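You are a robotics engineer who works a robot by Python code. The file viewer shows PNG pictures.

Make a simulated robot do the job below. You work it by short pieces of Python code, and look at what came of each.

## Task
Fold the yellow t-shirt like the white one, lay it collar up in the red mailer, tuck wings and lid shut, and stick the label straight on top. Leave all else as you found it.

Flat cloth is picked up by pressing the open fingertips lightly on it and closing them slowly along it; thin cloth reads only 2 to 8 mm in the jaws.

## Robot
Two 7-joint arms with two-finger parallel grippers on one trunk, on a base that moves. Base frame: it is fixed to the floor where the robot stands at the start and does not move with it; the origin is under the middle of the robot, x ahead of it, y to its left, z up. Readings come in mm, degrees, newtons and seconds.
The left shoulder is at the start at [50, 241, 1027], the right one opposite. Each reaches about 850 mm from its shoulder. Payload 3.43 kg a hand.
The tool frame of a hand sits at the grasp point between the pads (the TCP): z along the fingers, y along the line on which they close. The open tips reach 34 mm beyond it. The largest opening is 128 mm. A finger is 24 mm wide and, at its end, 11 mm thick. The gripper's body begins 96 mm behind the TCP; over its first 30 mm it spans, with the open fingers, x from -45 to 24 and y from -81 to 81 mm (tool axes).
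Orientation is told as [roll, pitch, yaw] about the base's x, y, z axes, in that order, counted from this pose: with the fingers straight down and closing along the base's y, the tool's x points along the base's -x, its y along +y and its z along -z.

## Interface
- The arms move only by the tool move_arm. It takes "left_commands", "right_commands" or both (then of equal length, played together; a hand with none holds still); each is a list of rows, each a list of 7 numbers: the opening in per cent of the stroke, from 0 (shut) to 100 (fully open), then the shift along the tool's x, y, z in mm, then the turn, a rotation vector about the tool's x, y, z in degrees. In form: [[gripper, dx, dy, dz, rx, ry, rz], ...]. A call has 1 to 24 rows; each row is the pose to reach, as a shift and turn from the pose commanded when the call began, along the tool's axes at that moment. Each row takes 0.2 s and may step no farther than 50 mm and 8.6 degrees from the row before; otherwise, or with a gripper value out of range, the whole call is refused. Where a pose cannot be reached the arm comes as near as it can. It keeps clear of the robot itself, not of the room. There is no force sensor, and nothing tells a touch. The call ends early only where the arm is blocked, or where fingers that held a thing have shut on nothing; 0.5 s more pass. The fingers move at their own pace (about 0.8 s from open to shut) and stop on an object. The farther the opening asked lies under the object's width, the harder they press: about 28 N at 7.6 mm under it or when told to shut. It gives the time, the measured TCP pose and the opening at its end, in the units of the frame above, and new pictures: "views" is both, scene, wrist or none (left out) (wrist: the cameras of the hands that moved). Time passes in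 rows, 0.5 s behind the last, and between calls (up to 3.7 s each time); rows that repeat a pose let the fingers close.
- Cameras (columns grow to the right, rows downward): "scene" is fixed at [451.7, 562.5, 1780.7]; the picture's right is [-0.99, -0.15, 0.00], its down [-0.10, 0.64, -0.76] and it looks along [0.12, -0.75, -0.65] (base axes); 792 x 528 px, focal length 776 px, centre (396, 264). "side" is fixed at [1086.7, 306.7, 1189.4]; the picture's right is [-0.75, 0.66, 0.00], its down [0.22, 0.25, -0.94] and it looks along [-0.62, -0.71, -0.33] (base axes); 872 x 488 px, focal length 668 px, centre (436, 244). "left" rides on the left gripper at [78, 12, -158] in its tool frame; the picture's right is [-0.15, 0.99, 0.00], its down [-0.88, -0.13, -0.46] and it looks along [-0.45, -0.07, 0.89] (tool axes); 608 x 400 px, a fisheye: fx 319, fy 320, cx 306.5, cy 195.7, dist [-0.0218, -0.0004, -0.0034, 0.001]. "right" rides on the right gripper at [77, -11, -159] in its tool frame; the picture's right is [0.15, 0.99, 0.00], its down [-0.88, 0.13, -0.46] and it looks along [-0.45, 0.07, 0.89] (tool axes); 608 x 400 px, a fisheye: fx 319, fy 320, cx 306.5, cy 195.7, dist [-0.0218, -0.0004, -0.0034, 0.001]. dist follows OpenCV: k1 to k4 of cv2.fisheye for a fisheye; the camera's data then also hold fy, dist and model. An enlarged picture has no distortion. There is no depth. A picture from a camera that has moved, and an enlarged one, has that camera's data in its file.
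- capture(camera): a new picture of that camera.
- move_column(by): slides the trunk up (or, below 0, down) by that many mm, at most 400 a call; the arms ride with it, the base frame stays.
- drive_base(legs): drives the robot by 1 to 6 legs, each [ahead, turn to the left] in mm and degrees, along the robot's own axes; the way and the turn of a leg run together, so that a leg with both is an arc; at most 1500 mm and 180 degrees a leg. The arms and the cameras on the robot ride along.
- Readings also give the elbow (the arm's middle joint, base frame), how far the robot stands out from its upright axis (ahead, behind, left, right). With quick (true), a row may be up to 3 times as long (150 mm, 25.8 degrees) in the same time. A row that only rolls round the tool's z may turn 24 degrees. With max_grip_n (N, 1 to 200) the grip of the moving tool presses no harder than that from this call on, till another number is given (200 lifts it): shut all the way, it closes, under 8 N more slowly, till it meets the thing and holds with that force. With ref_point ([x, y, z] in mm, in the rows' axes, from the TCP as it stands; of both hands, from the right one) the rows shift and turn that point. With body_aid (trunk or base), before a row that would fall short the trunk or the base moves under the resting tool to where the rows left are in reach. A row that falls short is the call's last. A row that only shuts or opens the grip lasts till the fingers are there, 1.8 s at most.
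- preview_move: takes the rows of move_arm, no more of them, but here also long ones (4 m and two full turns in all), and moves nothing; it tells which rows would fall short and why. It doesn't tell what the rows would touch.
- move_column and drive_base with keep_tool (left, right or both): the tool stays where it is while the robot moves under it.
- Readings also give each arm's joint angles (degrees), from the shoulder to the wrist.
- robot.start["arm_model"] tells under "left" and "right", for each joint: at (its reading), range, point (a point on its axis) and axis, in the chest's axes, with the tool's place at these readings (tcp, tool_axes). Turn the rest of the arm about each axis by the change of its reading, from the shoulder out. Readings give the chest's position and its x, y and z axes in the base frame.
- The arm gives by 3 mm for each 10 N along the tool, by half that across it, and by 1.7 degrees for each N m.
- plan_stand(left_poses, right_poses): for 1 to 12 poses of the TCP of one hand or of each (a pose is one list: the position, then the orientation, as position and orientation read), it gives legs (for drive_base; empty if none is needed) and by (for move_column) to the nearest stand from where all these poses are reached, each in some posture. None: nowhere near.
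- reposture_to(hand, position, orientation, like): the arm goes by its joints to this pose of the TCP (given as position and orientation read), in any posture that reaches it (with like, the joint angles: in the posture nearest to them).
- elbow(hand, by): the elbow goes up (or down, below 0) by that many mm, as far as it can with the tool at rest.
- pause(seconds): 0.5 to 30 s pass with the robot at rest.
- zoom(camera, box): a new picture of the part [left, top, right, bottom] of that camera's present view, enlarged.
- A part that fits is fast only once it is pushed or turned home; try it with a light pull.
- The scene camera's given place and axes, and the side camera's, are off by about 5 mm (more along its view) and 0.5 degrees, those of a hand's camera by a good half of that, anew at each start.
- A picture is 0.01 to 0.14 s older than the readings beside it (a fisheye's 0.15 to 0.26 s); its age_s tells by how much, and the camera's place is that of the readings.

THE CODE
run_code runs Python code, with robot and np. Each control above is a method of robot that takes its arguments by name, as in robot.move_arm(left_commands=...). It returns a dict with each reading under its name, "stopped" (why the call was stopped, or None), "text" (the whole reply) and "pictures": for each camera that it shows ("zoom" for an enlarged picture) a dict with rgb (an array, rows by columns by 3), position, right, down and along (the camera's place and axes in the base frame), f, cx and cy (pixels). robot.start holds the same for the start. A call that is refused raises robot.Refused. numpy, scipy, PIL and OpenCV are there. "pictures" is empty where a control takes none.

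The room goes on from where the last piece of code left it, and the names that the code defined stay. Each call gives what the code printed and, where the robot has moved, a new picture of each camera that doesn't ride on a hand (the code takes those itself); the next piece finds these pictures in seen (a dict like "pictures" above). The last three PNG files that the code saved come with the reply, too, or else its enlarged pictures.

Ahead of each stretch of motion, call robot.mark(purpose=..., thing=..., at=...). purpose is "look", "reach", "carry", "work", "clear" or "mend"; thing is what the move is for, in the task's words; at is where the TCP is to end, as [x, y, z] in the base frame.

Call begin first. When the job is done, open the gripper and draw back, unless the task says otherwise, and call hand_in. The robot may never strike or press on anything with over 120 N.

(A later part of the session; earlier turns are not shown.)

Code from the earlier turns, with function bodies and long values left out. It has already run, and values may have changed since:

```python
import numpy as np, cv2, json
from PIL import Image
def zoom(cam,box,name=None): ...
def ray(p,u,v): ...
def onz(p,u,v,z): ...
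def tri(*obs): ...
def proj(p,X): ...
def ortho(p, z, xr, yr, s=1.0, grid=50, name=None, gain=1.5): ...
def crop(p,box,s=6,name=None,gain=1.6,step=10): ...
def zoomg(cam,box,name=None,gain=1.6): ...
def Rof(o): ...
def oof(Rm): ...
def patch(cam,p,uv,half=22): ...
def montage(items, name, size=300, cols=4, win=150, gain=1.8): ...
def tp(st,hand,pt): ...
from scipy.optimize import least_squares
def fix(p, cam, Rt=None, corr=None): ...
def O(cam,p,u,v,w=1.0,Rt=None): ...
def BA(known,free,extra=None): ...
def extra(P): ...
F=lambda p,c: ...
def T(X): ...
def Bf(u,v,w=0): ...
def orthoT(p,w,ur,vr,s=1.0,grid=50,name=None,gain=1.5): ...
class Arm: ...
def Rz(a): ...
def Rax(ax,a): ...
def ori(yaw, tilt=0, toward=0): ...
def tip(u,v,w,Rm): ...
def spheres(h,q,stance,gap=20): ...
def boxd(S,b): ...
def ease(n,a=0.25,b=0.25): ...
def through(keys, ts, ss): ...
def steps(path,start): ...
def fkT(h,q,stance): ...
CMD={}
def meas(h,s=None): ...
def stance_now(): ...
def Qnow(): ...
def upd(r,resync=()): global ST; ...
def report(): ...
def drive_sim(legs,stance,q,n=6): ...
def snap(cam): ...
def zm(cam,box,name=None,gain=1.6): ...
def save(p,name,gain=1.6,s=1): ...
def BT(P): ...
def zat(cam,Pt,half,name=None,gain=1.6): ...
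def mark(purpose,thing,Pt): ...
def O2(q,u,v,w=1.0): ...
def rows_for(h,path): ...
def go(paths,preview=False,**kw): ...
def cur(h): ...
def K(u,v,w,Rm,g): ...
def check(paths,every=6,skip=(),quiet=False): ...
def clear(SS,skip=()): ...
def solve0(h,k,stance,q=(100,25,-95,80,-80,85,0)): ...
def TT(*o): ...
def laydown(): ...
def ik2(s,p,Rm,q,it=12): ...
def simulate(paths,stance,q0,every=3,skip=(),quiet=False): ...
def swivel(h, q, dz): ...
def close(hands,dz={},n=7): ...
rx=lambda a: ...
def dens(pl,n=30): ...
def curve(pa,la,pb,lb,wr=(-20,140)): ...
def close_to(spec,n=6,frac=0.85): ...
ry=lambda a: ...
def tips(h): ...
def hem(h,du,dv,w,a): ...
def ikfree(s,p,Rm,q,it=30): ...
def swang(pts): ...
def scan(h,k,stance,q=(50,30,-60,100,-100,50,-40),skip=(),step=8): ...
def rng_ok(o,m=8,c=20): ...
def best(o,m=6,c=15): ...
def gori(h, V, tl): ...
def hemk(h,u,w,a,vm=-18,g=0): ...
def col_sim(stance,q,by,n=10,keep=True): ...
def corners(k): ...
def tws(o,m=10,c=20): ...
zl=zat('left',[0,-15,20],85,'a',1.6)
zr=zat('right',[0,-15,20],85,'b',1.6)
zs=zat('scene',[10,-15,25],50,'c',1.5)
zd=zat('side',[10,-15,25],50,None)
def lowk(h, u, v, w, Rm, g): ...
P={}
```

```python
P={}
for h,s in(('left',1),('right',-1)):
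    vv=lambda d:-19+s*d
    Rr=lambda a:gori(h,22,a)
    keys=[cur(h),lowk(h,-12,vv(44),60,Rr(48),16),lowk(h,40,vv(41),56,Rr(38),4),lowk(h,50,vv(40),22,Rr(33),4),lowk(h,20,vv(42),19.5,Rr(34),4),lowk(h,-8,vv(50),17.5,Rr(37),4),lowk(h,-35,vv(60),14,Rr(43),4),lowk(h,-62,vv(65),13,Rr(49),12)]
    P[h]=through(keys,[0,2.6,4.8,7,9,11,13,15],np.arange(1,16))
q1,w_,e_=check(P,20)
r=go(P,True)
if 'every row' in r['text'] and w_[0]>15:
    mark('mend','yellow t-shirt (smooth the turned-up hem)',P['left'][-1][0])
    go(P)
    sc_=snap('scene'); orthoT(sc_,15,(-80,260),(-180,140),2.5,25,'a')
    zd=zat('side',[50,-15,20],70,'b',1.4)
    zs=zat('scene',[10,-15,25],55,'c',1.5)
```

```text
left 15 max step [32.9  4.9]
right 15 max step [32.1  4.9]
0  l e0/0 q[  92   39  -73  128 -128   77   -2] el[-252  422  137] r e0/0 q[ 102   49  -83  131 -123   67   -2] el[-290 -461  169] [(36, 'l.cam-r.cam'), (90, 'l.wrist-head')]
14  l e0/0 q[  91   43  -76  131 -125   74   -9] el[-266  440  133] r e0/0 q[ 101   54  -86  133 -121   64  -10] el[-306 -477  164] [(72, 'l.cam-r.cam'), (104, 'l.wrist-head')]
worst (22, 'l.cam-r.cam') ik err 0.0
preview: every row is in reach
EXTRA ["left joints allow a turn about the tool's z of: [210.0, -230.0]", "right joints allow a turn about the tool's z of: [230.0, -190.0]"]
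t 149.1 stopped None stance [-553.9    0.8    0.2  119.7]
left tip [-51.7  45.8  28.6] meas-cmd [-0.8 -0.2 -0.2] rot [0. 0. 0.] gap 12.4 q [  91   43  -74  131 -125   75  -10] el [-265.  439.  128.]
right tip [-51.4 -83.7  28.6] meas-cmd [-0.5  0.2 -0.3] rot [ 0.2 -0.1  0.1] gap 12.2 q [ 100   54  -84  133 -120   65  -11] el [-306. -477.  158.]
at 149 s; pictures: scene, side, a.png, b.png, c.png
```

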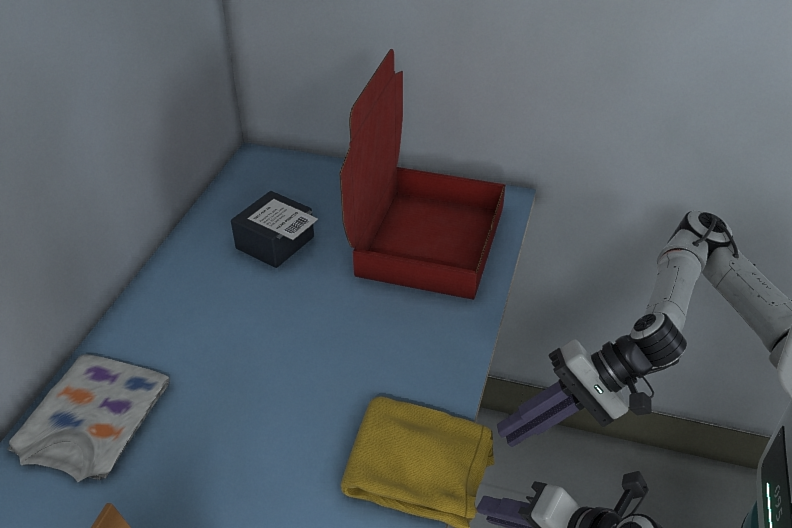

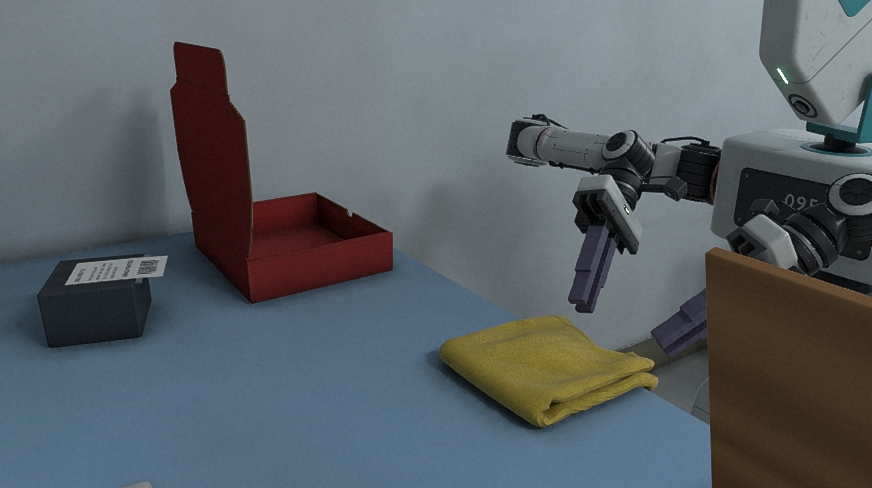

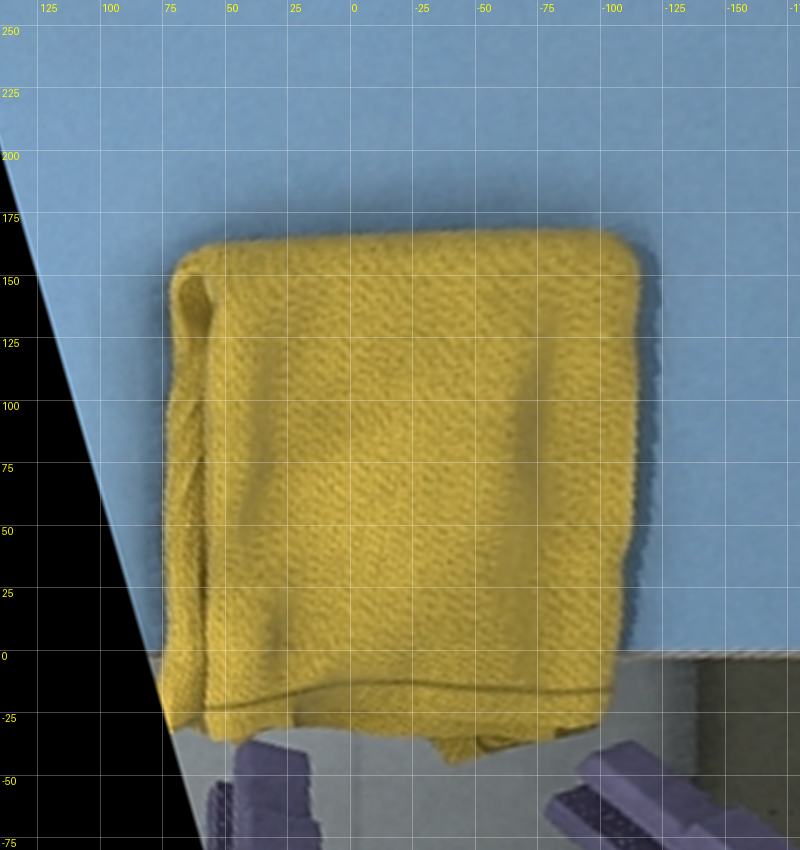

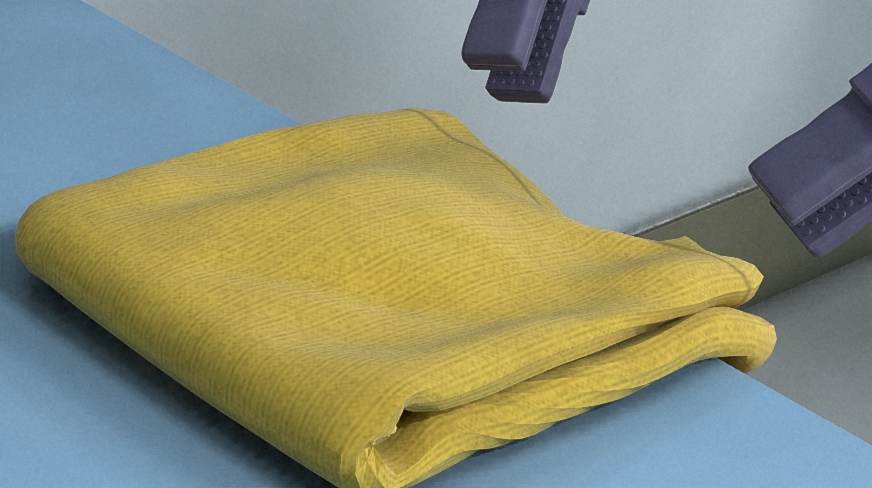

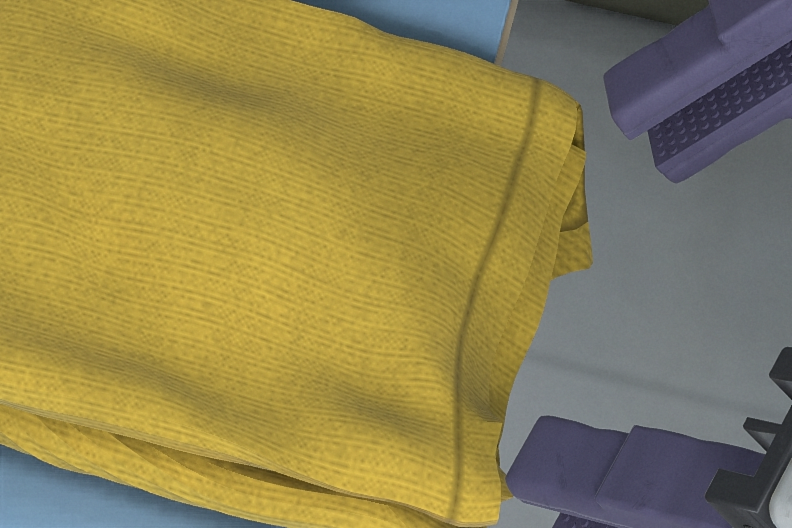

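```python
zl=zat('left',[-20,-15,5],95,'a',1.7); zr=zat('right',[-20,-15,5],95,'b',1.7)
lA=snap('left'); rA=snap('right')
I=np.hstack([lA['rgb'],rA['rgb']]); Image.fromarray(np.clip(I*1.5,0,255).astype(np.uint8)).save('c.png')
print(T(lA['position']),T(rA['position']))
```

```text
[-215.    49.1  158. ] [-213.8  -88.   152.7]
at 149 s; pictures: a.png, b.png, c.png
```

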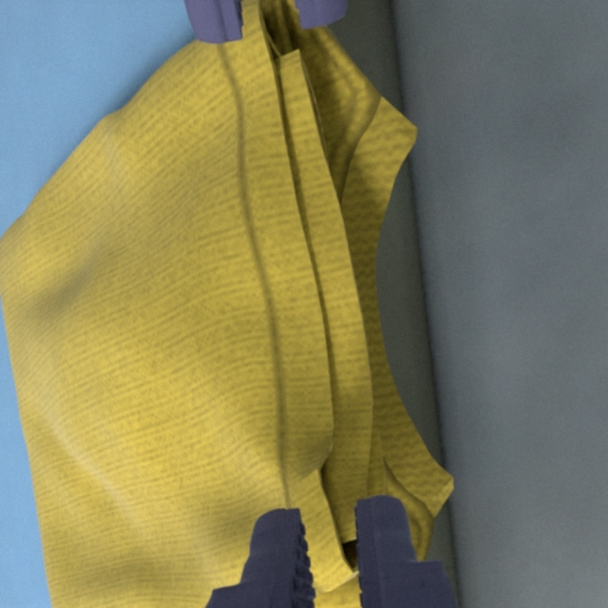

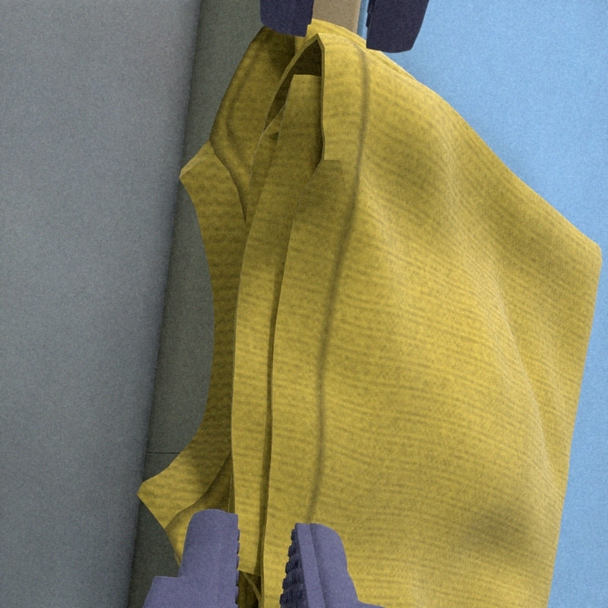

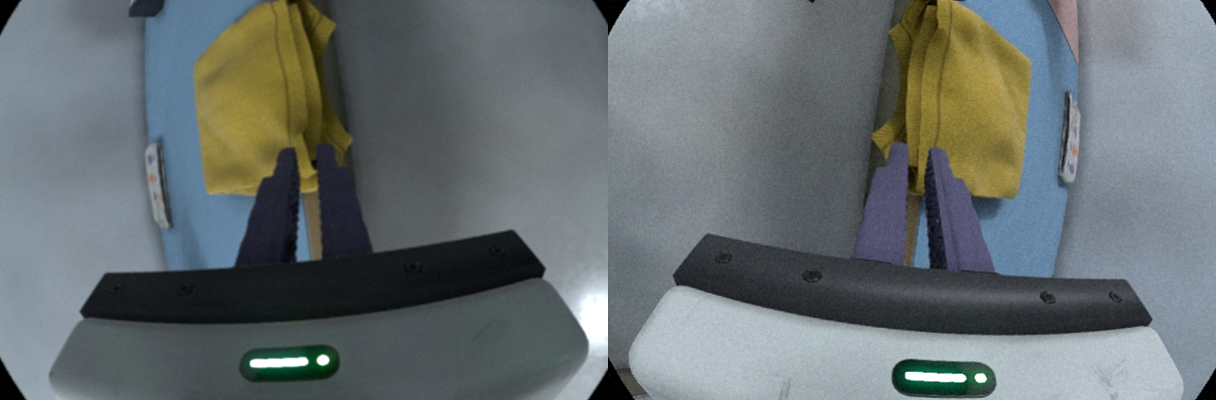

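```python
print('collar R',TT((zl,417,132),(zr,138,492)))
print('collar L',TT((zl,453,486),(zr,180,178)))
print('neck R',TT((zl,383,96),(zr,165,530)))
print('neck L',TT((zl,436,515),(zr,210,142)))
print('hem L corner',TT((zl,355,574),(zr,318,36)))
print('hem L inner',TT((zl,352,541),(zr,290,75)))
print('hem R inner',TT((zl,298,50),(zr,240,570)))
print('hem kink',TT((zl,322,468),(zr,325,160)))
print('back collar mid',np.round(curve(zl,[(378,250),(380,330),(395,400)],zr,[(205,420),(213,350),(213,300),(205,240)],(-50,40)),1))
print('shoulder L',np.round(curve(zr,[(212,135),(225,90),(245,55),(268,27)],zd,[(745,370),(765,362),(776,335),(760,315)],(-50,40)),1))
# table edge from the hand cameras
for p,nm in((lA,'l'),(rA,'r')):
    for v in(100,-150):
        print(nm,v,np.round(proj(p,BT([0,v,1.5]))[0],1),np.round(proj(p,BT([0,v,-28]))[0],1))
a=zat('left',[0,105,-5],30,'a',1.7); b=zat('right',[0,-140,-5],30,'b',1.7)
for p,v in((a,105),(b,-140)): print([np.round(proj(p,BT([0,v,w]))[0],1) for w in(1.5,-10,-20,-30)])
```

```text
collar R (array([-39.8, -67.9, -27.6]), [0.1, 0.1])
collar L (array([-22.5,  30.6, -44. ]), [0.3, 0.3])
neck R (array([-35.9, -77.8, -19.2]), [0.3, 0.3])
neck L (array([-22.7,  39.4, -33.8]), [0.3, 0.3])
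hem L corner (array([-30.9,  53.9,   8.4]), [0.1, 0.1])
hem L inner (array([-31.1,  44.6,   4.5]), [2.7, 2.7])
hem R inner (array([-31.3, -86.3,   6.2]), [0.6, 0.6])
hem kink (array([-27.3,  23.6,  12.9]), [0.5, 0.5])
back collar mid [[-50.9 -27.7   3.5   0.2]
 [  9.8 -28.4 -50.    1.3]
 [  3.3  -2.6 -47.    0.1]]
shoulder L [[-28.8  37.  -27.   46.4]
 [-29.5  48.4 -23.5  17.3]
 [-28.   57.6 -19.    1. ]
 [-27.2  63.9 -12.5   0.4]]
l 100 [306.1 228.1] [331.8 221. ]
l -150 [272.7 -33. ] [297.3 -26.5]
r 100 [345.2 -25. ] [319.8 -18.8]
r -150 [309.1 243.6] [283.1 235.4]
[array([259.4, 313.6]), array([333.4, 292.1]), array([394.9, 274.3]), array([453.8, 257.2])]
[array([345.3, 315.9]), array([269.3, 293.9]), array([206.3, 275.8]), array([145.9, 258.4])]
at 149 s; pictures: a.png, b.png
```

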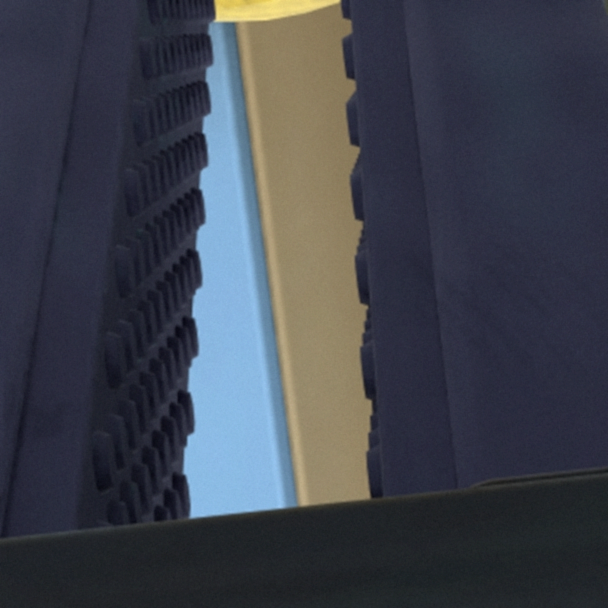

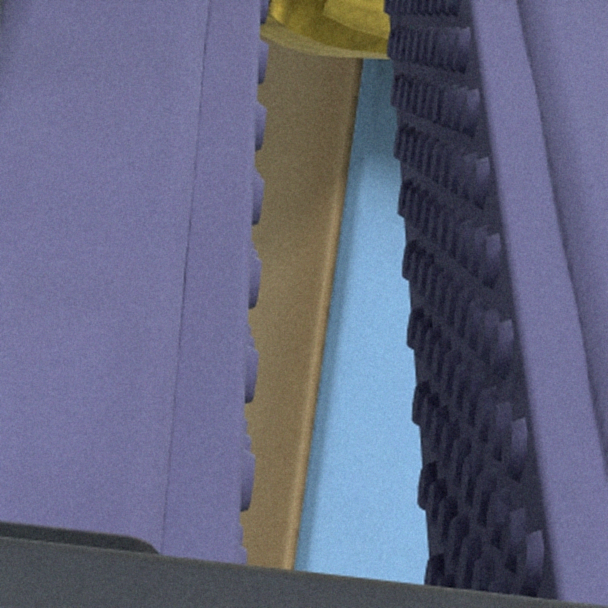

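```python
def padk(u,v,w,Rm,g):
    n=Rm[:,1]*np.sign(Rm[2,1]); c=np.array([u,v,w])+n*g/2
    return K(*c,Rm,g)
P={}
for h,s in(('left',1),('right',-1)):
    vv=lambda d:-18+s*d
    Rr=lambda a:gori(h,22,a)
    keys=[cur(h),padk(-60,vv(72),-8,Rr(54),50),padk(-50,vv(78),-37,Rr(59),86),padk(-26,vv(78),-42,Rr(62),92),padk(-9,vv(76),-38,Rr(63),92),padk(-9,vv(73),-18,Rr(63),80),padk(-8.5,vv(62),0,Rr(63),58)]
    P[h]=through(keys,[0,2,4,5.6,7.2,9,12],np.arange(1,13))
    c=np.array([corners(k) for k in P[h]]); print(h,np.round(c[:,:4 if h=='x' else 8].reshape(len(c),-1,3)[...,0].max(1)))
    for k in P[h][3:]:
        c=corners(k); lo=c[np.argsort(c[:,2])[:4]]; hi=c[np.argsort(c[:,2])[4:]]; print('  lower umax',lo[:,0].max().round(1),'w',lo[:,2].max().round(1),' upper wmin',hi[:,2].min().round(1),'u',hi[:,0].max().round(1))
q1,w_,e_=check(P,2)
r=go(P,True)
```

```text
left [-29. -21.  -9.   4.  18.  31.  41.  40.  36.  33.  30.  27.]
  lower umax -46.1 w -34.7  upper wmin 34.4 u 3.8
  lower umax -31.4 w -39.0  upper wmin 36.1 u 18.3
  lower umax -16.6 w -39.5  upper wmin 37.7 u 31.3
  lower umax -5.6 w -36.7  upper wmin 41.1 u 41.4
  lower umax -5.0 w -28.2  upper wmin 46.5 u 40.1
  lower umax -5.0 w -16.0  upper wmin 51.2 u 36.3
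  lower umax -4.9 w -8.8  upper wmin 52.1 u 33.2
  lower umax -4.7 w -2.5  upper wmin 51.8 u 30.0
  lower umax -4.5 w 2.0  upper wmin 49.6 u 26.8
right [-29. -21.  -9.   4.  18.  31.  41.  40.  36.  33.  30.  27.]
  lower umax -46.1 w -34.7  upper wmin 34.4 u 3.8
  lower umax -31.4 w -39.0  upper wmin 36.1 u 18.3
  lower umax -16.6 w -39.5  upper wmin 37.7 u 31.3
  lower umax -5.6 w -36.7  upper wmin 41.1 u 41.4
  lower umax -5.0 w -28.2  upper wmin 46.5 u 40.1
  lower umax -5.0 w -16.0  upper wmin 51.2 u 36.3
  lower umax -4.9 w -8.8  upper wmin 52.1 u 33.2
  lower umax -4.7 w -2.5  upper wmin 51.8 u 30.0
  lower umax -4.5 w 2.0  upper wmin 49.6 u 26.8
left 12 max step [14.3  2.5]
right 12 max step [14.3  2.5]
0  l e0/0 q[  89   44  -76  133 -130   74   -9] el[-270  446  120] r e0/0 q[  98   55  -86  135 -126   64  -10] el[-309 -481  150] [(79, 'l.cam-r.cam'), (112, 'l.wrist-head')]
2  l e0/0 q[  85   47  -79  135 -141   70   -8] el[-279  455  102] r e0/0 q[  94   57  -88  137 -138   61   -8] el[-316 -487  132] [(93, 'l.cam-r.cam'), (114, 'l.wrist-trunk')]
4  l e0/0 q[  82   47  -81  132 -149   66   -9] el[-281  456   90] r e0/0 q[  90   56  -90  134 -148   58   -7] el[-314 -486  120] [(98, 'l.cam-r.cam'), (124, 'l.body-table')]
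6  l e0/0 q[  81   46  -81  128 -151   63  -10] el[-277  451   88] r e0/0 q[  89   55  -90  130 -150   55   -8] el[-307 -481  118] [(94, 'l.cam-r.cam'), (104, 'l.body-table')]
8  l e0/0 q[  83   45  -80  128 -149   65  -11] el[-274  449   96] r e0/0 q[  92   54  -89  130 -147   56   -9] el[-304 -479  125] [(88, 'l.cam-r.cam'), (113, 'l.body-table')]
10  l e0/0 q[  84   44  -80  128 -148   66  -10] el[-269  443   99] r e0/0 q[  93   53  -89  130 -146   58   -8] el[-300 -475  129] [(75, 'l.cam-r.cam'), (119, 'l.body-table')]
11  l e0/0 q[  84   43  -80  128 -148   67  -10] el[-265  439  100] r e0/0 q[  93   52  -89  131 -146   59   -8] el[-296 -471  130] [(66, 'l.cam-r.cam'), (120, 'l.body-table')]
worst (66, 'l.cam-r.cam') ik err 0.1
preview: every row is in reach
at 149 s; pictures: scene, side
```

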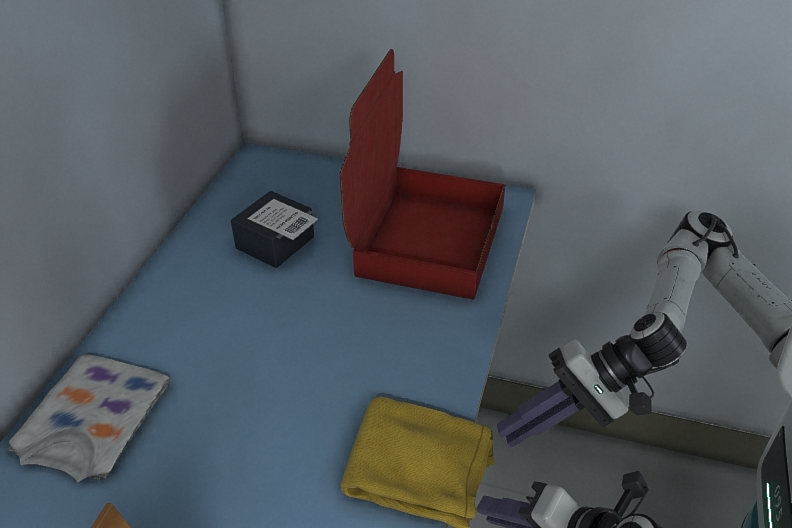

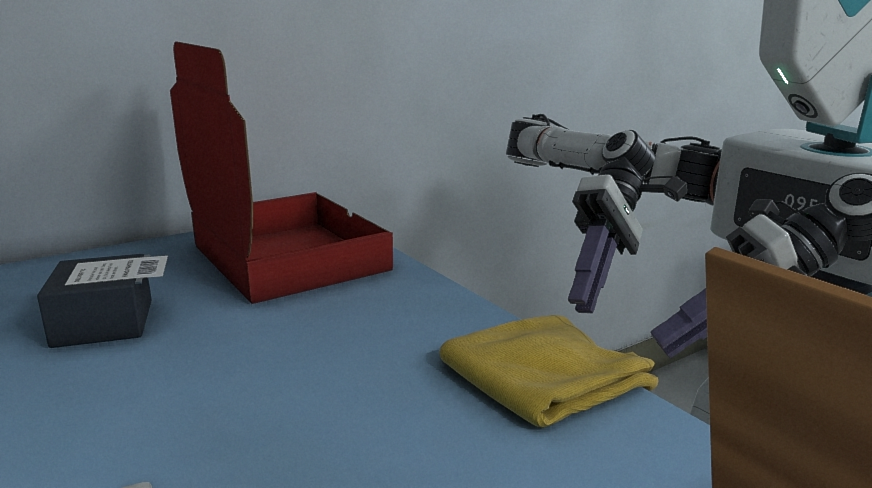

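```python
for VR in (14,22):
  for st_ in [(-200,-150,-35),(-220,-200,-28),(-240,-170,-35)]:
   for cw in (400,):
    s_=(*st_,cw); msg=f'{VR} {st_} {cw}'
    for nm,(u,w,tl) in dict(hi=(90,280,30),mid=(150,120,26),end=(238,30,22)).items():
        msg+=f' | {nm} L{tws(scan("left",K(u,-528+62,w,gori("left",22,tl),8),s_,skip=("box",)),8,10)} R{tws(scan("right",K(u,-528-62,w,gori("right",VR,tl),8),s_,skip=("box",)),8,10)}'
    print(msg)
```

```text
14 (-200, -150, -35) 400 | hi L(96, 131, 21) R(45, 109, 37) | mid L(55, 145, 29) R(23, 123, 43) | end L(55, 138, 22) R(5, 134, 25)
14 (-220, -200, -28) 400 | hi L(91, 125, 24) RNone | mid L(51, 145, 31) R(28, 58, 25) | end L(51, 139, 22) R(3, 132, 25)
14 (-240, -170, -35) 400 | hi L(91, 135, 28) R(43, 117, 29) | mid L(52, 144, 34) R(20, 127, 39) | end L(52, 132, 22) R(2, 136, 25)
22 (-200, -150, -35) 400 | hi L(96, 131, 21) R(42, 112, 32) | mid L(55, 145, 29) R(25, 125, 32) | end L(55, 138, 22) R(-4, 133, 23)
22 (-220, -200, -28) 400 | hi L(91, 125, 24) RNone | mid L(51, 145, 31) R(25, 56, 25) | end L(51, 139, 22) R(-5, 129, 23)
22 (-240, -170, -35) 400 | hi L(91, 135, 28) R(40, 119, 28) | mid L(52, 144, 34) R(17, 128, 32) | end L(52, 132, 22) R(-2, 136, 22)
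at 149 s; pictures: none, as the robot has not moved
```

```python
P={}
for h,s in(('left',1),('right',-1)):
    vv=lambda d:-18+s*d
    Rr=lambda a:gori(h,22,a)
    keys=[cur(h),padk(-60,vv(72),-8,Rr(54),50),padk(-50,vv(78),-37,Rr(59),86),padk(-26,vv(78),-42,Rr(62),92),padk(-10,vv(76),-38,Rr(63),92),padk(-10,vv(73),-18,Rr(63),80),padk(-9,vv(62),1,Rr(63),56)]
    p_=through(keys,[0,2,4,5.6,7.2,9,12],np.arange(1,13))
    P[h]=[(a,b,g) for (a,b,g0),g in zip(p_,[45,75,92,92,92,92,92,92,84,76,66,56])]
q1,w_,e_=check(P,20)
r=go(P,True)
if 'every row' in r['text'] and w_[0]>15:
    mark('reach','yellow t-shirt (shoulder corners)',P['left'][-1][0])
    go(P)
    zl=zat('left',[-15,-15,10],110,'a',1.7); zr=zat('right',[-15,-15,10],110,'b',1.7)
    zd=zat('side',[0,-15,15],55,'c',1.4)
```

```text
left 12 max step [14.4  2.5]
right 12 max step [14.4  2.5]
0  l e0/0 q[  89   44  -76  133 -130   74   -9] el[-270  446  120] r e0/0 q[  98   55  -86  135 -126   64  -10] el[-309 -481  150] [(79, 'l.cam-r.cam'), (112, 'l.wrist-head')]
11  l e0/0 q[  84   43  -80  128 -148   67  -10] el[-266  440  100] r e0/0 q[  93   52  -89  131 -146   59   -8] el[-296 -472  130] [(66, 'l.cam-r.cam'), (121, 'l.body-table')]
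worst (66, 'l.cam-r.cam') ik err 0.1
preview: every row is in reach
EXTRA ["left joints allow a turn about the tool's z of: [230.0, -230.0]", "right joints allow a turn about the tool's z of: [240.0, -210.0]"]
t 152.1 stopped None stance [-553.9    0.8    0.2  123.2]
left tip [ 3.2 44.  25.9] meas-cmd [-0.5 -0.1 -0.1] rot [ 0.2 -0.1  0.1] gap 55.8 q [  84   43  -80  128 -149   67   -9] el [-265.  439.  102.]
right tip [  3.6 -80.1  25.4] meas-cmd [-0.1 -0.1 -0.6] rot [-0.1 -0.1 -0. ] gap 56.4 q [  93   52  -89  131 -147   59   -7] el [-297. -472.  132.]
at 153 s; pictures: scene, side, a.png, b.png, c.png
```

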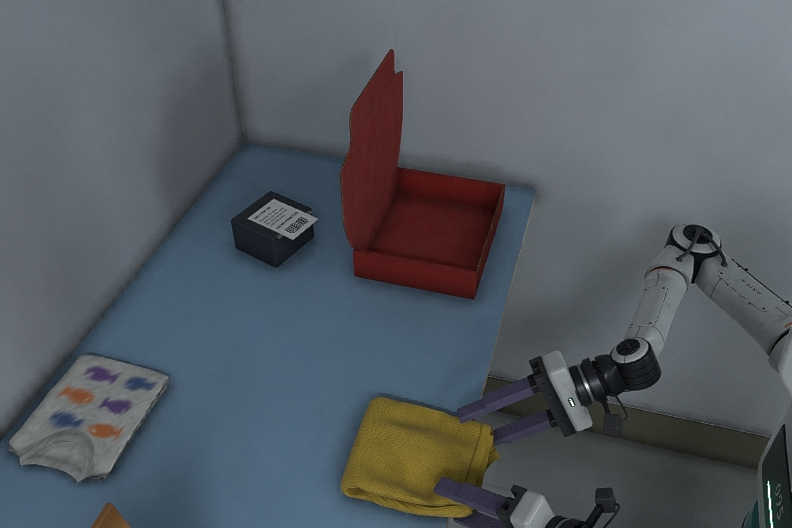

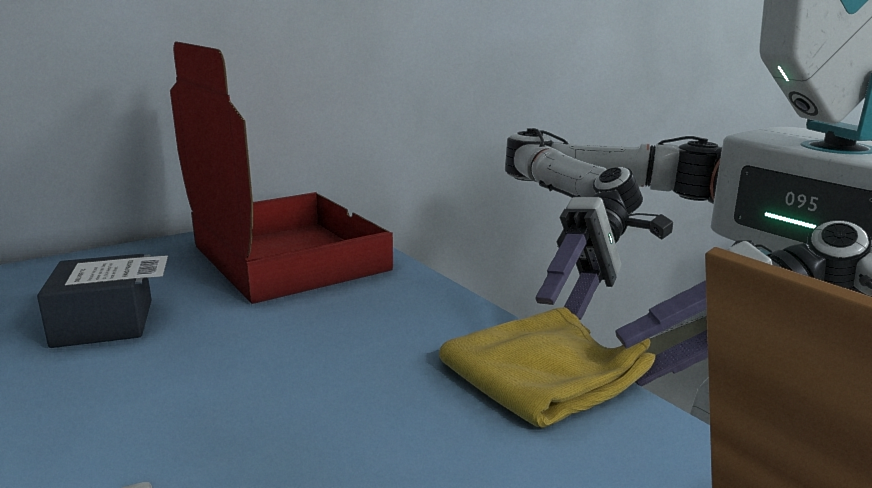

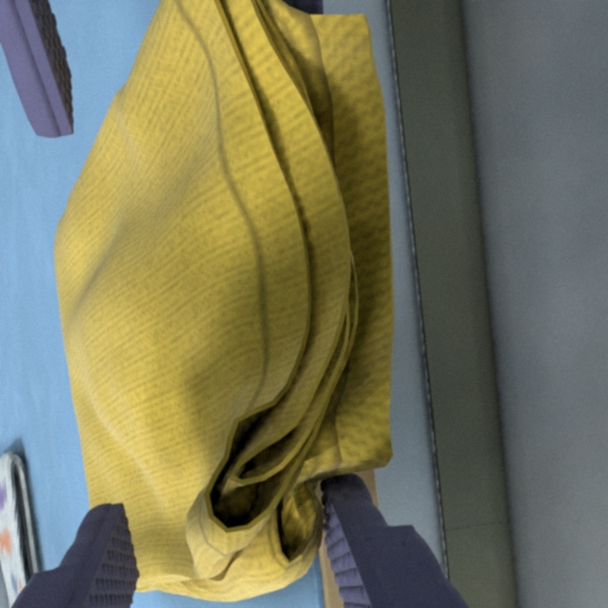

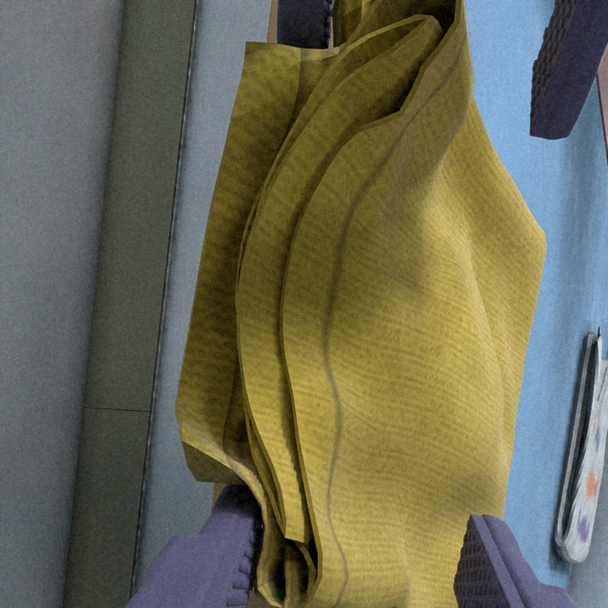

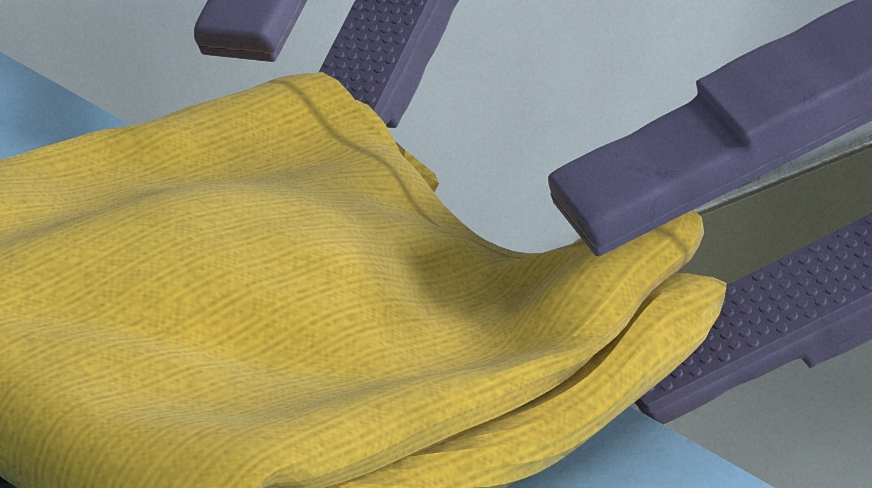

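```python
pts={'hemL':TT((zl,224,526),(zr,434,18),(zd,700,213)),'shL':TT((zl,292,563),(zd,725,283)),'colL':TT((zl,391,465),(zr,246,43)),'colR':TT((zl,365,15),(zr,178,420))}
for n,(X,e) in pts.items():
    h='left' if n[-1]=='L' else 'right'; p,Rm=meas(h); print(n,X,e,'tool',np.round(Rm.T@(X-p),1))
a=zat('left',[-22,48,20],32,'a',1.8); b=zat('right',[-22,-84,20],32,'b',1.8); c=zat('scene',[-15,-15,15],50,'c',1.5)
for pic,h in((a,'left'),(b,'right')):
    p,Rm=meas(h); n=np.sign(Rm[2,1])
    print(h,[np.round(proj(pic,BT(p+Rm@[x,-n*28,z]))[0]) for x in(12,-12) for z in(34,9)])
```

```text
hemL [-27.6  42.4  40.5] [2.5, 6.6, 4.9] tool [14.2  0.9  2.9]
shL [-30.8  55.9  26.3] [0.1, 0.1] tool [ 0.4 15.1  1.3]
colL [-30.3  34.1  -7.9] [0.7, 0.7] tool [14.7 45.2 24.2]
colR [-53.  -61.3   3.1] [0.8, 0.8] tool [ 32.5 -45.5   3.6]
left [array([400., 123.]), array([438., 218.]), array([419., 372.]), array([457., 491.])]
right [array([204., 119.]), array([168., 216.]), array([179., 372.]), array([142., 493.])]
at 153 s; pictures: a.png, b.png, c.png
```

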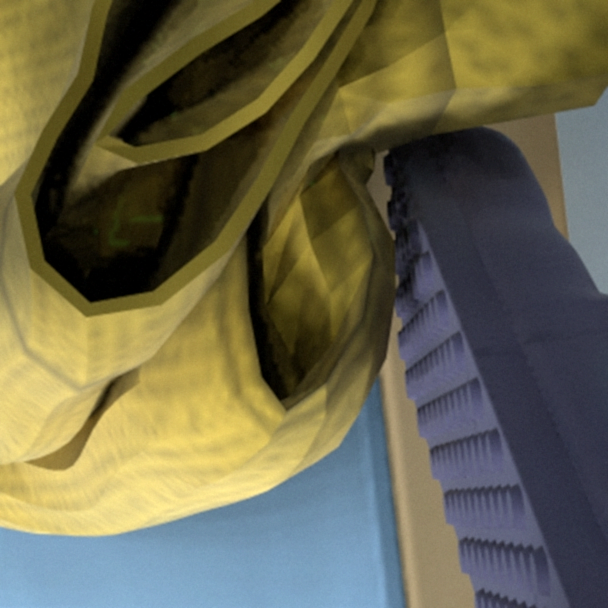

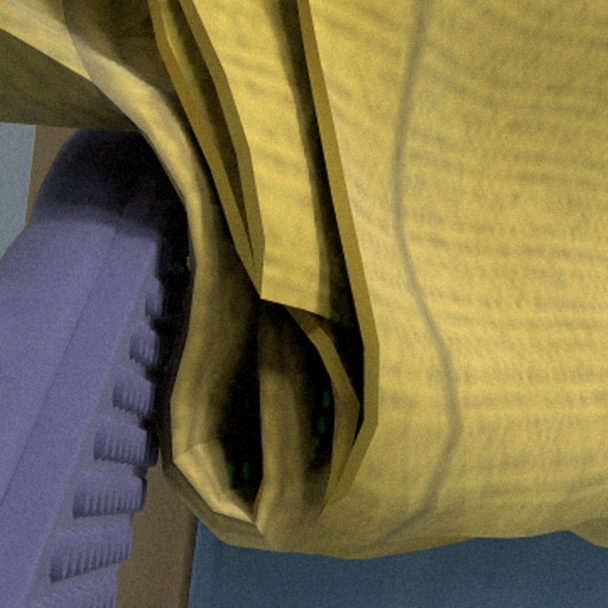

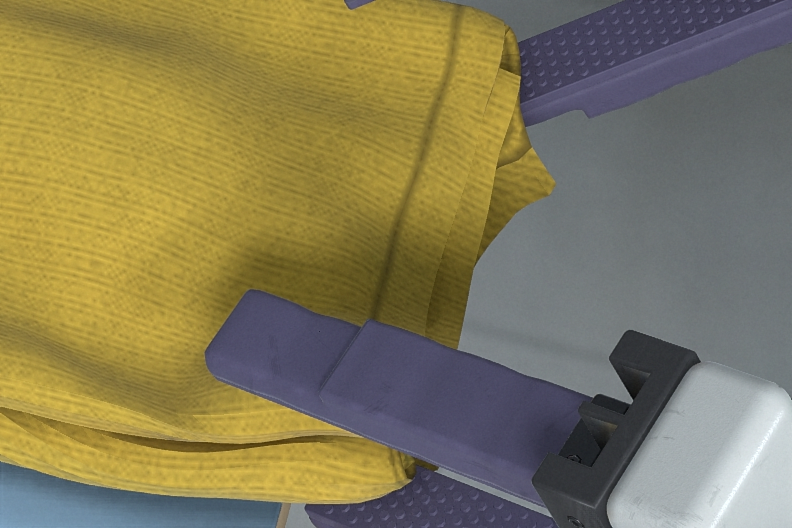

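```python
P={}
gs=[48,40,31,22,14,8,8,8]; gc=[48,40,31,22,13,4,0,0]
for h,s in(('left',1),('right',-1)):
    R_=gori(h,22,63); P[h]=[]
    for i,(g,g2) in enumerate(zip(gs,gc)):
        a=[8,15,20,20,20,20,20,20][i] if h=='left' else 0
        Rm=Rax(R_[:,2],a)@R_
        k=padk(-9,-18+s*62,1+min(i+1,5)*1.3,Rm,g); P[h].append((k[0],k[1],g2))
Rm=P['left'][3][1]; print('left up normal',Rm[:,1]*np.sign(Rm[2,1]))
q1,w_,e_=check(P,20)
r=go(P,True)
ok=(Rm[:,1]*np.sign(Rm[2,1]))[1]<0
if ok and 'every row' in r['text'] and w_[0]>15:
    mark('reach','yellow t-shirt (shoulder corners)',P['left'][-1][0])
    go(P)
    zl=zat('left',[-15,15,10],70,'a',1.7); zr=zat('right',[-15,-50,10],70,'b',1.7)
    zs=zat('scene',[0,-15,15],55,'c',1.4)
```

```text
left up normal [ 0.3 -0.3  0.9]
left 8 max step [4.7 8. ]
right 8 max step [3.4 0. ]
0  l e0/0 q[  86   43  -83  129 -149   67  -15] el[-264  438  109] r e0/0 q[  92   52  -89  131 -147   59   -7] el[-297 -472  132] [(66, 'l.cam-r.cam'), (122, 'l.body-table')]
7  l e0/0 q[  87   44  -87  131 -152   66  -24] el[-267  442  113] r e0/0 q[  91   53  -90  133 -150   60   -5] el[-299 -474  125] [(77, 'l.cam-r.cam'), (123, 'l.body-table')]
worst (66, 'l.cam-r.cam') ik err 0.0
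preview: every row is in reach
EXTRA ["left joints allow a turn about the tool's z of: [210.0, -240.0]", "right joints allow a turn about the tool's z of: [240.0, -210.0]"]
t 159.7 stopped None stance [-554.     0.8    0.2  123.2]
left tip [-8.3 42.5 11.5] meas-cmd [-0.6 -0.2  0.3] rot [-0.1 -0.1 -0.1] gap 8.3 q [  87   44  -86  131 -152   66  -24] el [-267.  442.  110.]
right tip [ -7.1 -79.8  11.5] meas-cmd [0.  0.2 0.2] rot [ 0.  -0.4  0. ] gap 7.5 q [  90   53  -90  133 -151   60   -5] el [-298. -474.  124.]
at 160 s; pictures: scene, side, a.png, b.png, c.png
```

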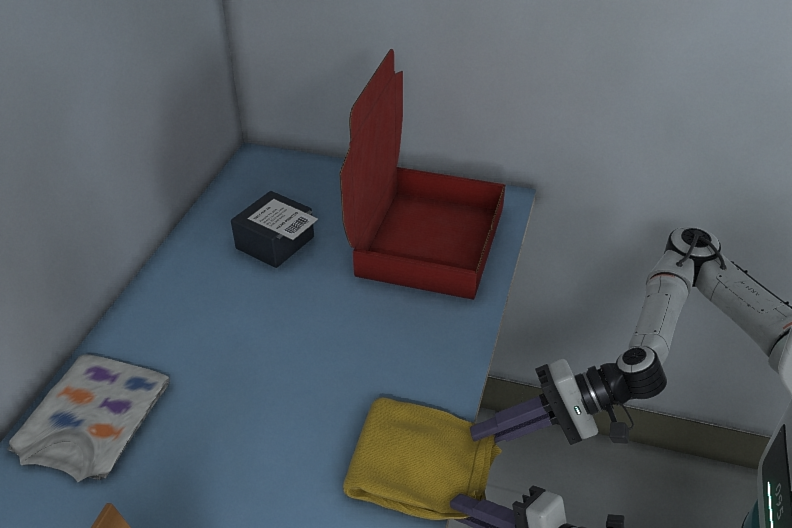

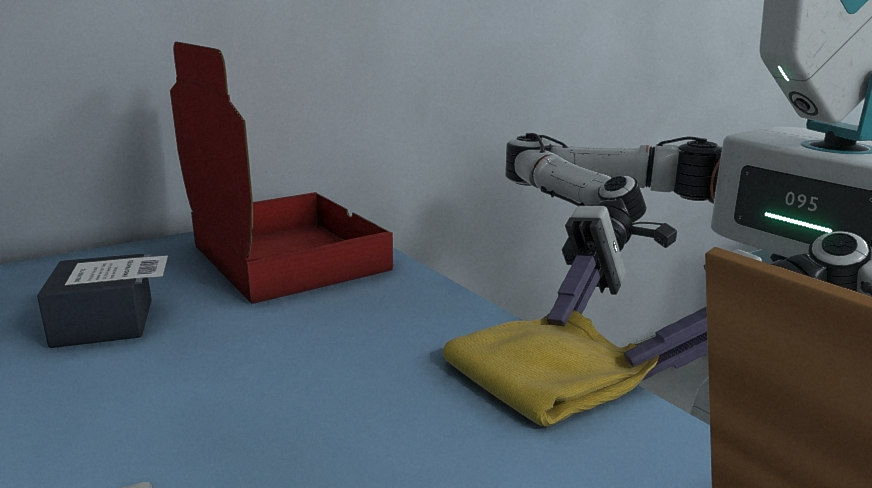

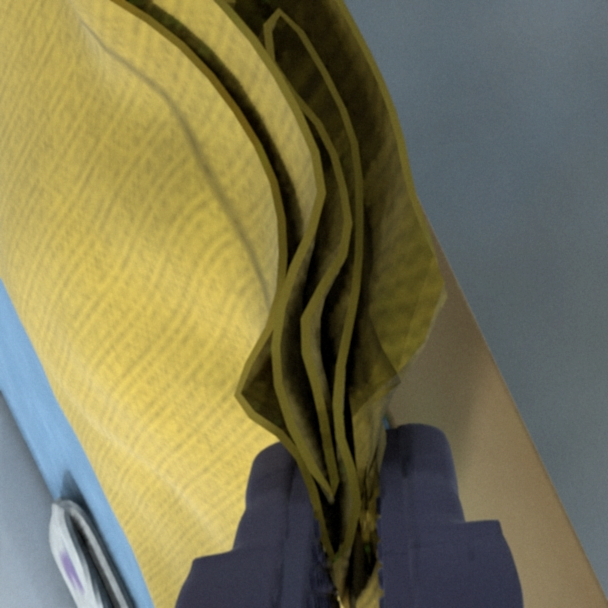

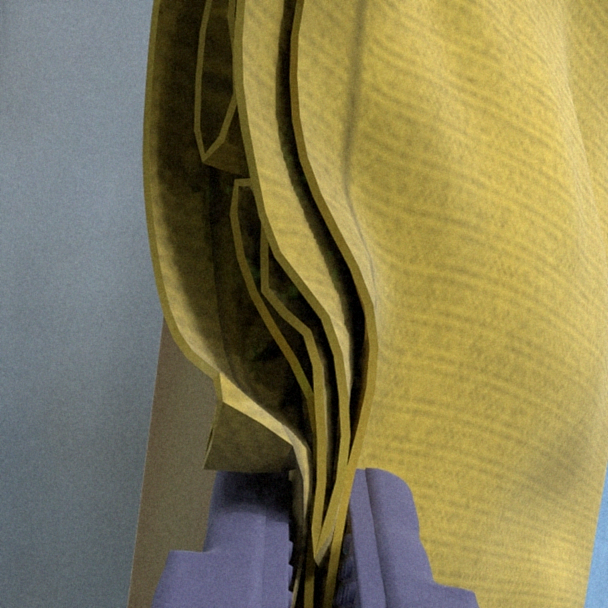

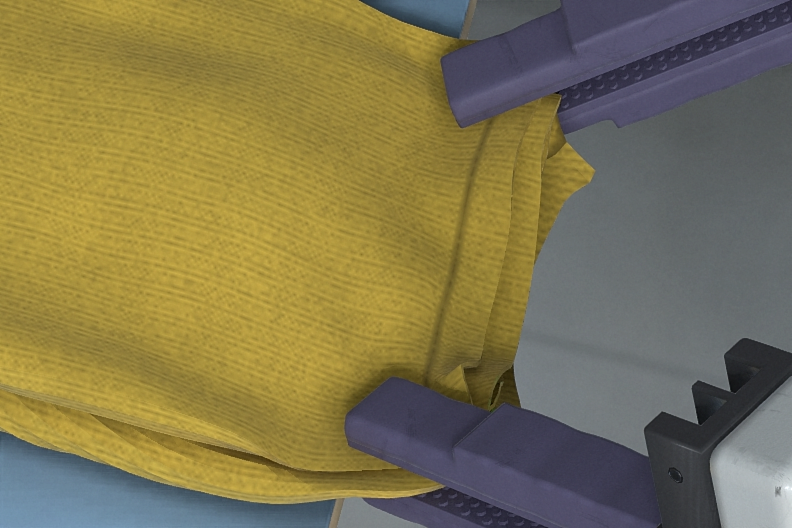

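```python
print(robot.start.get('stands out'))
def hold(h,u,vm,w,tl,yaw=0,half=66):
    s=1 if h=='left' else -1
    d=Rz(yaw)@np.array([0,s*half,0]); return K(u+d[0],vm+d[1],w,Rz(yaw)@gori(h,22,tl),0)
def rel_key(k,sA,sB):
    # a key given for stance sA, as it lies when the robot stands at sB with the same arm pose
    C=Rz(sB[2]-sA[2]); return (C@(k[0]-[sA[0],sA[1],sA[3]])+[sB[0],sB[1],sB[3]],C@k[1],k[2])
def legs_to(sA,sB):
    # two arcs from stance sA to stance sB
    def run(x):
        u,v,hd=sA[:3]
        for L_,a in((x[0],x[1]),(x[2],sB[2]-sA[2]-x[1])):
            c=L_*np.sinc(a/360); u+=c*np.cos(np.radians(hd+a/2)); v+=c*np.sin(np.radians(hd+a/2)); hd+=a
        return [u-sB[0],v-sB[1],0.05*(x[0]-x[2])]
    d=np.hypot(sB[0]-sA[0],sB[1]-sA[1]); x=least_squares(run,[d/2,0,d/2]).x
    return [[round(x[0],1),round(x[1],1)],[round(x[2],1),round(sB[2]-sA[2]-x[1],1)]]
s0=stance_now(); by=290
s1=(*s0[:3],s0[3]+by); k1={h:(CMD[h][0]+[0,0,by],CMD[h][1],0) for h in CMD}
for sF in [(-245,-170,-35,s1[3]),(-245,-200,-35,s1[3]),(-250,-190,-40,s1[3])]:
    lg=legs_to(s1,sF); print('=====',sF,lg)
    kc={h:hold(h,105,-526,285,30) for h in CMD}
    Pc={h:through([k1[h],rel_key(kc[h],sF,s1)],[0,1],ease(10)) for h in CMD}
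    qc,w,e=simulate(Pc,s1,Qnow(),9)
    print(drive_sim(lg,s1,qc))
    Pl={h:through([kc[h],hold(h,85,-526,215,28),hold(h,140,-526,130,26),hold(h,238,-526,32,22)],[0,1,2,3.4],ease(14)*3.4) for h in CMD}
    ql,w,e=simulate(Pl,sF,qc,4,skip=('box',))
```

```text
[480.0, 280.0, 360.0, 570.0]
===== (-245, -170, -35, np.float64(413.20000000000005)) [[np.float64(180.5), np.float64(-40.4)], [np.float64(180.5), np.float64(5.3)]]
0  l e0/0 q[  87   42  -86  131 -151   69  -22] el[-262  436  401] r e0/0 q[  91   54  -90  133 -147   58   -7] el[-303 -478  418] [(75, 'l.cam-r.cam'), (125, 'l.wrist-trunk')]
9  l e0/0 q[  85    4  -69  113 -126  115   31] el[-195  249  395] r e0/0 q[102  53 -90  94 -62  68 -93] el[-306 -476  454] [(74, 'l.cam-r.cam'), (75, 'l.wrist-head')]
worst (63, 'l.cam-r.cam') ik err 0.0
((np.float64(-244.8511130673984), np.float64(-169.83019261725875), np.float64(-34.93303567529625), np.float64(413.20000000000005)), [(15, 'r.upper-wall'), (34, 'r.upper-wall'), (53, 'r.upper-wall'), (72, 'r.upper-wall'), (74, 'l.cam-r.cam'), (75, 'l.wrist-head')])
0  l e0/0 q[  85    4  -70  113 -126  115   32] el[ 190 -176  392] r e0/0 q[101  54 -91  94 -62  68 -93] el[-320 -704  452] [(14, 'r.upper-wall'), (74, 'l.cam-r.cam')]
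4  l e0/0 q[  78    5  -77  115 -133  110   36] el[ 188 -169  351] r e0/0 q[ 95  57 -94  98 -65  62 -95] el[-332 -706  429] [(12, 'r.upper-wall'), (74, 'l.cam-r.cam')]
8  l e0/0 q[  69   18  -84  109 -141   90   28] el[ 209 -102  309] r e0/0 q[  85   40  -97   77  -66   56 -102] el[-242 -689  389] [(29, 'r.upper-wall'), (74, 'l.cam-r.cam')]
12  l e0/0 q[  65   23  -85   96 -141   73   18] el[212 -68 291] r e0/0 q[  77   18  -95   42  -62   60 -115] el[-145 -626  345] [(28, 'l.body-lid'), (28, 'l.body-wings')]
13  l e0/0 q[  65   23  -85   95 -141   72   17] el[212 -67 290] r e0/0 q[  77   15  -95   38  -62   61 -117] el[-136 -617  342] [(22, 'l.body-wings'), (22, 'r.body-lid')]
worst (12, 'r.upper-wall') ik err 0.1
===== (-245, -200, -35, np.float64(413.20000000000005)) [[np.float64(189.5), np.float64(-48.5)], [np.float64(189.5), np.float64(13.4)]]
0  l e0/0 q[  87   42  -86  131 -151   69  -22] el[-263  436  401] r e0/0 q[  91   54  -90  133 -147   58   -7] el[-303 -477  418] [(75, 'l.cam-r.cam'), (125, 'l.wrist-trunk')]
9  l e0/0 q[  87    9  -70  119 -122  115   35] el[-196  273  405] r e0/0 q[102  53 -90  99 -64  66 -87] el[-304 -475  456] [(65, 'l.wrist-head'), (74, 'l.cam-r.cam')]
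worst (63, 'l.cam-r.cam') ik err 0.1
((np.float64(-244.6789718314767), np.float64(-199.90371933499677), np.float64(-34.93303567529625), np.float64(413.20000000000005)), [(-15, 'r.upper-wall'), (7, 'r.upper-wall'), (30, 'r.upper-wall'), (56, 'r.upper-wall'), (65, 'l.wrist-head'), (74, 'l.cam-r.cam')])
0  l e0/0 q[  87    9  -70  120 -122  115   36] el[ 203 -186  402] r e0/0 q[102  54 -90 100 -64  66 -87] el[-318 -733  454] [(-15, 'r.upper-wall'), (68, 'l.wrist-head')]
4  l e0/0 q[  80    9  -79  122 -130  110   40] el[ 201 -181  362] r e0/0 q[ 96  56 -94 103 -68  60 -89] el[-329 -736  430] [(-18, 'r.upper-wall'), (71, 'l.wrist-trunk')]
8  l e0/0 q[  71   23  -87  116 -140   90   31] el[ 220 -109  319] r e0/0 q[ 85  39 -97  83 -70  53 -96] el[-240 -719  390] [(-1, 'r.upper-wall'), (74, 'l.cam-r.cam')]
12  l e0/0 q[  67   29  -89  103 -141   72   21] el[221 -72 302] r e0/0 q[  78   19  -96   51  -65   57 -108] el[-150 -661  347] [(28, 'l.body-lid'), (28, 'l.body-wings')]
13  l e0/0 q[  66   29  -89  102 -141   71   20] el[221 -71 301] r e0/0 q[  77   17  -96   47  -65   58 -110] el[-143 -654  344] [(22, 'l.body-wings'), (22, 'r.body-lid')]
worst (-18, 'r.upper-wall') ik err 0.1
===== (-250, -190, -40, np.float64(413.20000000000005)) [[np.float64(184.6), np.float64(-44.2)], [np.float64(184.6), np.float64(4.1)]]
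0  l e0/0 q[  87   42  -86  131 -152   69  -22] el[-263  437  401] r e0/0 q[  91   53  -90  132 -147   58   -7] el[-301 -476  418] [(75, 'l.cam-r.cam'), (125, 'l.wrist-trunk')]
9  l e0/0 q[  90   14  -72  121 -119  114   39] el[-200  300  418] r e0/0 q[101  44 -90  90 -62  67 -92] el[-270 -440  458] [(70, 'l.wrist-head'), (74, 'l.cam-r.cam')]
worst (61, 'l.cam-r.cam') ik err 0.0
((np.float64(-249.69373867808935), np.float64(-189.94201082272698), np.float64(-39.933035675296274), np.float64(413.20000000000005)), [(8, 'r.upper-wall'), (28, 'r.upper-wall'), (50, 'r.upper-wall'), (70, 'l.wrist-head'), (71, 'r.upper-wall'), (74, 'l.cam-r.cam')])
0  l e0/0 q[  89   14  -72  121 -119  114   40] el[ 213 -192  415] r e0/0 q[101  45 -90  91 -62  67 -92] el[-321 -711  456] [(7, 'r.upper-wall'), (72, 'l.wrist-head')]
4  l e0/0 q[  82   14  -80  124 -127  109   44] el[ 211 -190  375] r e0/0 q[ 95  47 -93  95 -66  61 -93] el[-331 -715  430] [(3, 'r.upper-wall'), (74, 'l.cam-r.cam')]
8  l e0/0 q[  73   27  -89  118 -139   89   35] el[ 232 -117  331] r e0/0 q[  84   30  -96   73  -67   57 -101] el[-242 -690  384] [(28, 'r.upper-wall'), (74, 'l.cam-r.cam')]
12  l e0/0 q[  68   34  -91  105 -140   71   25] el[235 -78 314] r e0/0 q[  77    5  -94   31  -63   63 -118] el[-141 -607  340] [(28, 'l.body-lid'), (28, 'l.body-wings')]
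13  l e0/0 q[  68   34  -91  104 -140   70   24] el[235 -76 313] r e0/0 q[  76    2  -93   25  -62   65 -121] el[-129 -593  338] [(22, 'l.body-wings'), (23, 'l.body-lid')]
worst (3, 'r.upper-wall') ik err 0.1
at 160 s; pictures: none, as the robot has not moved
```

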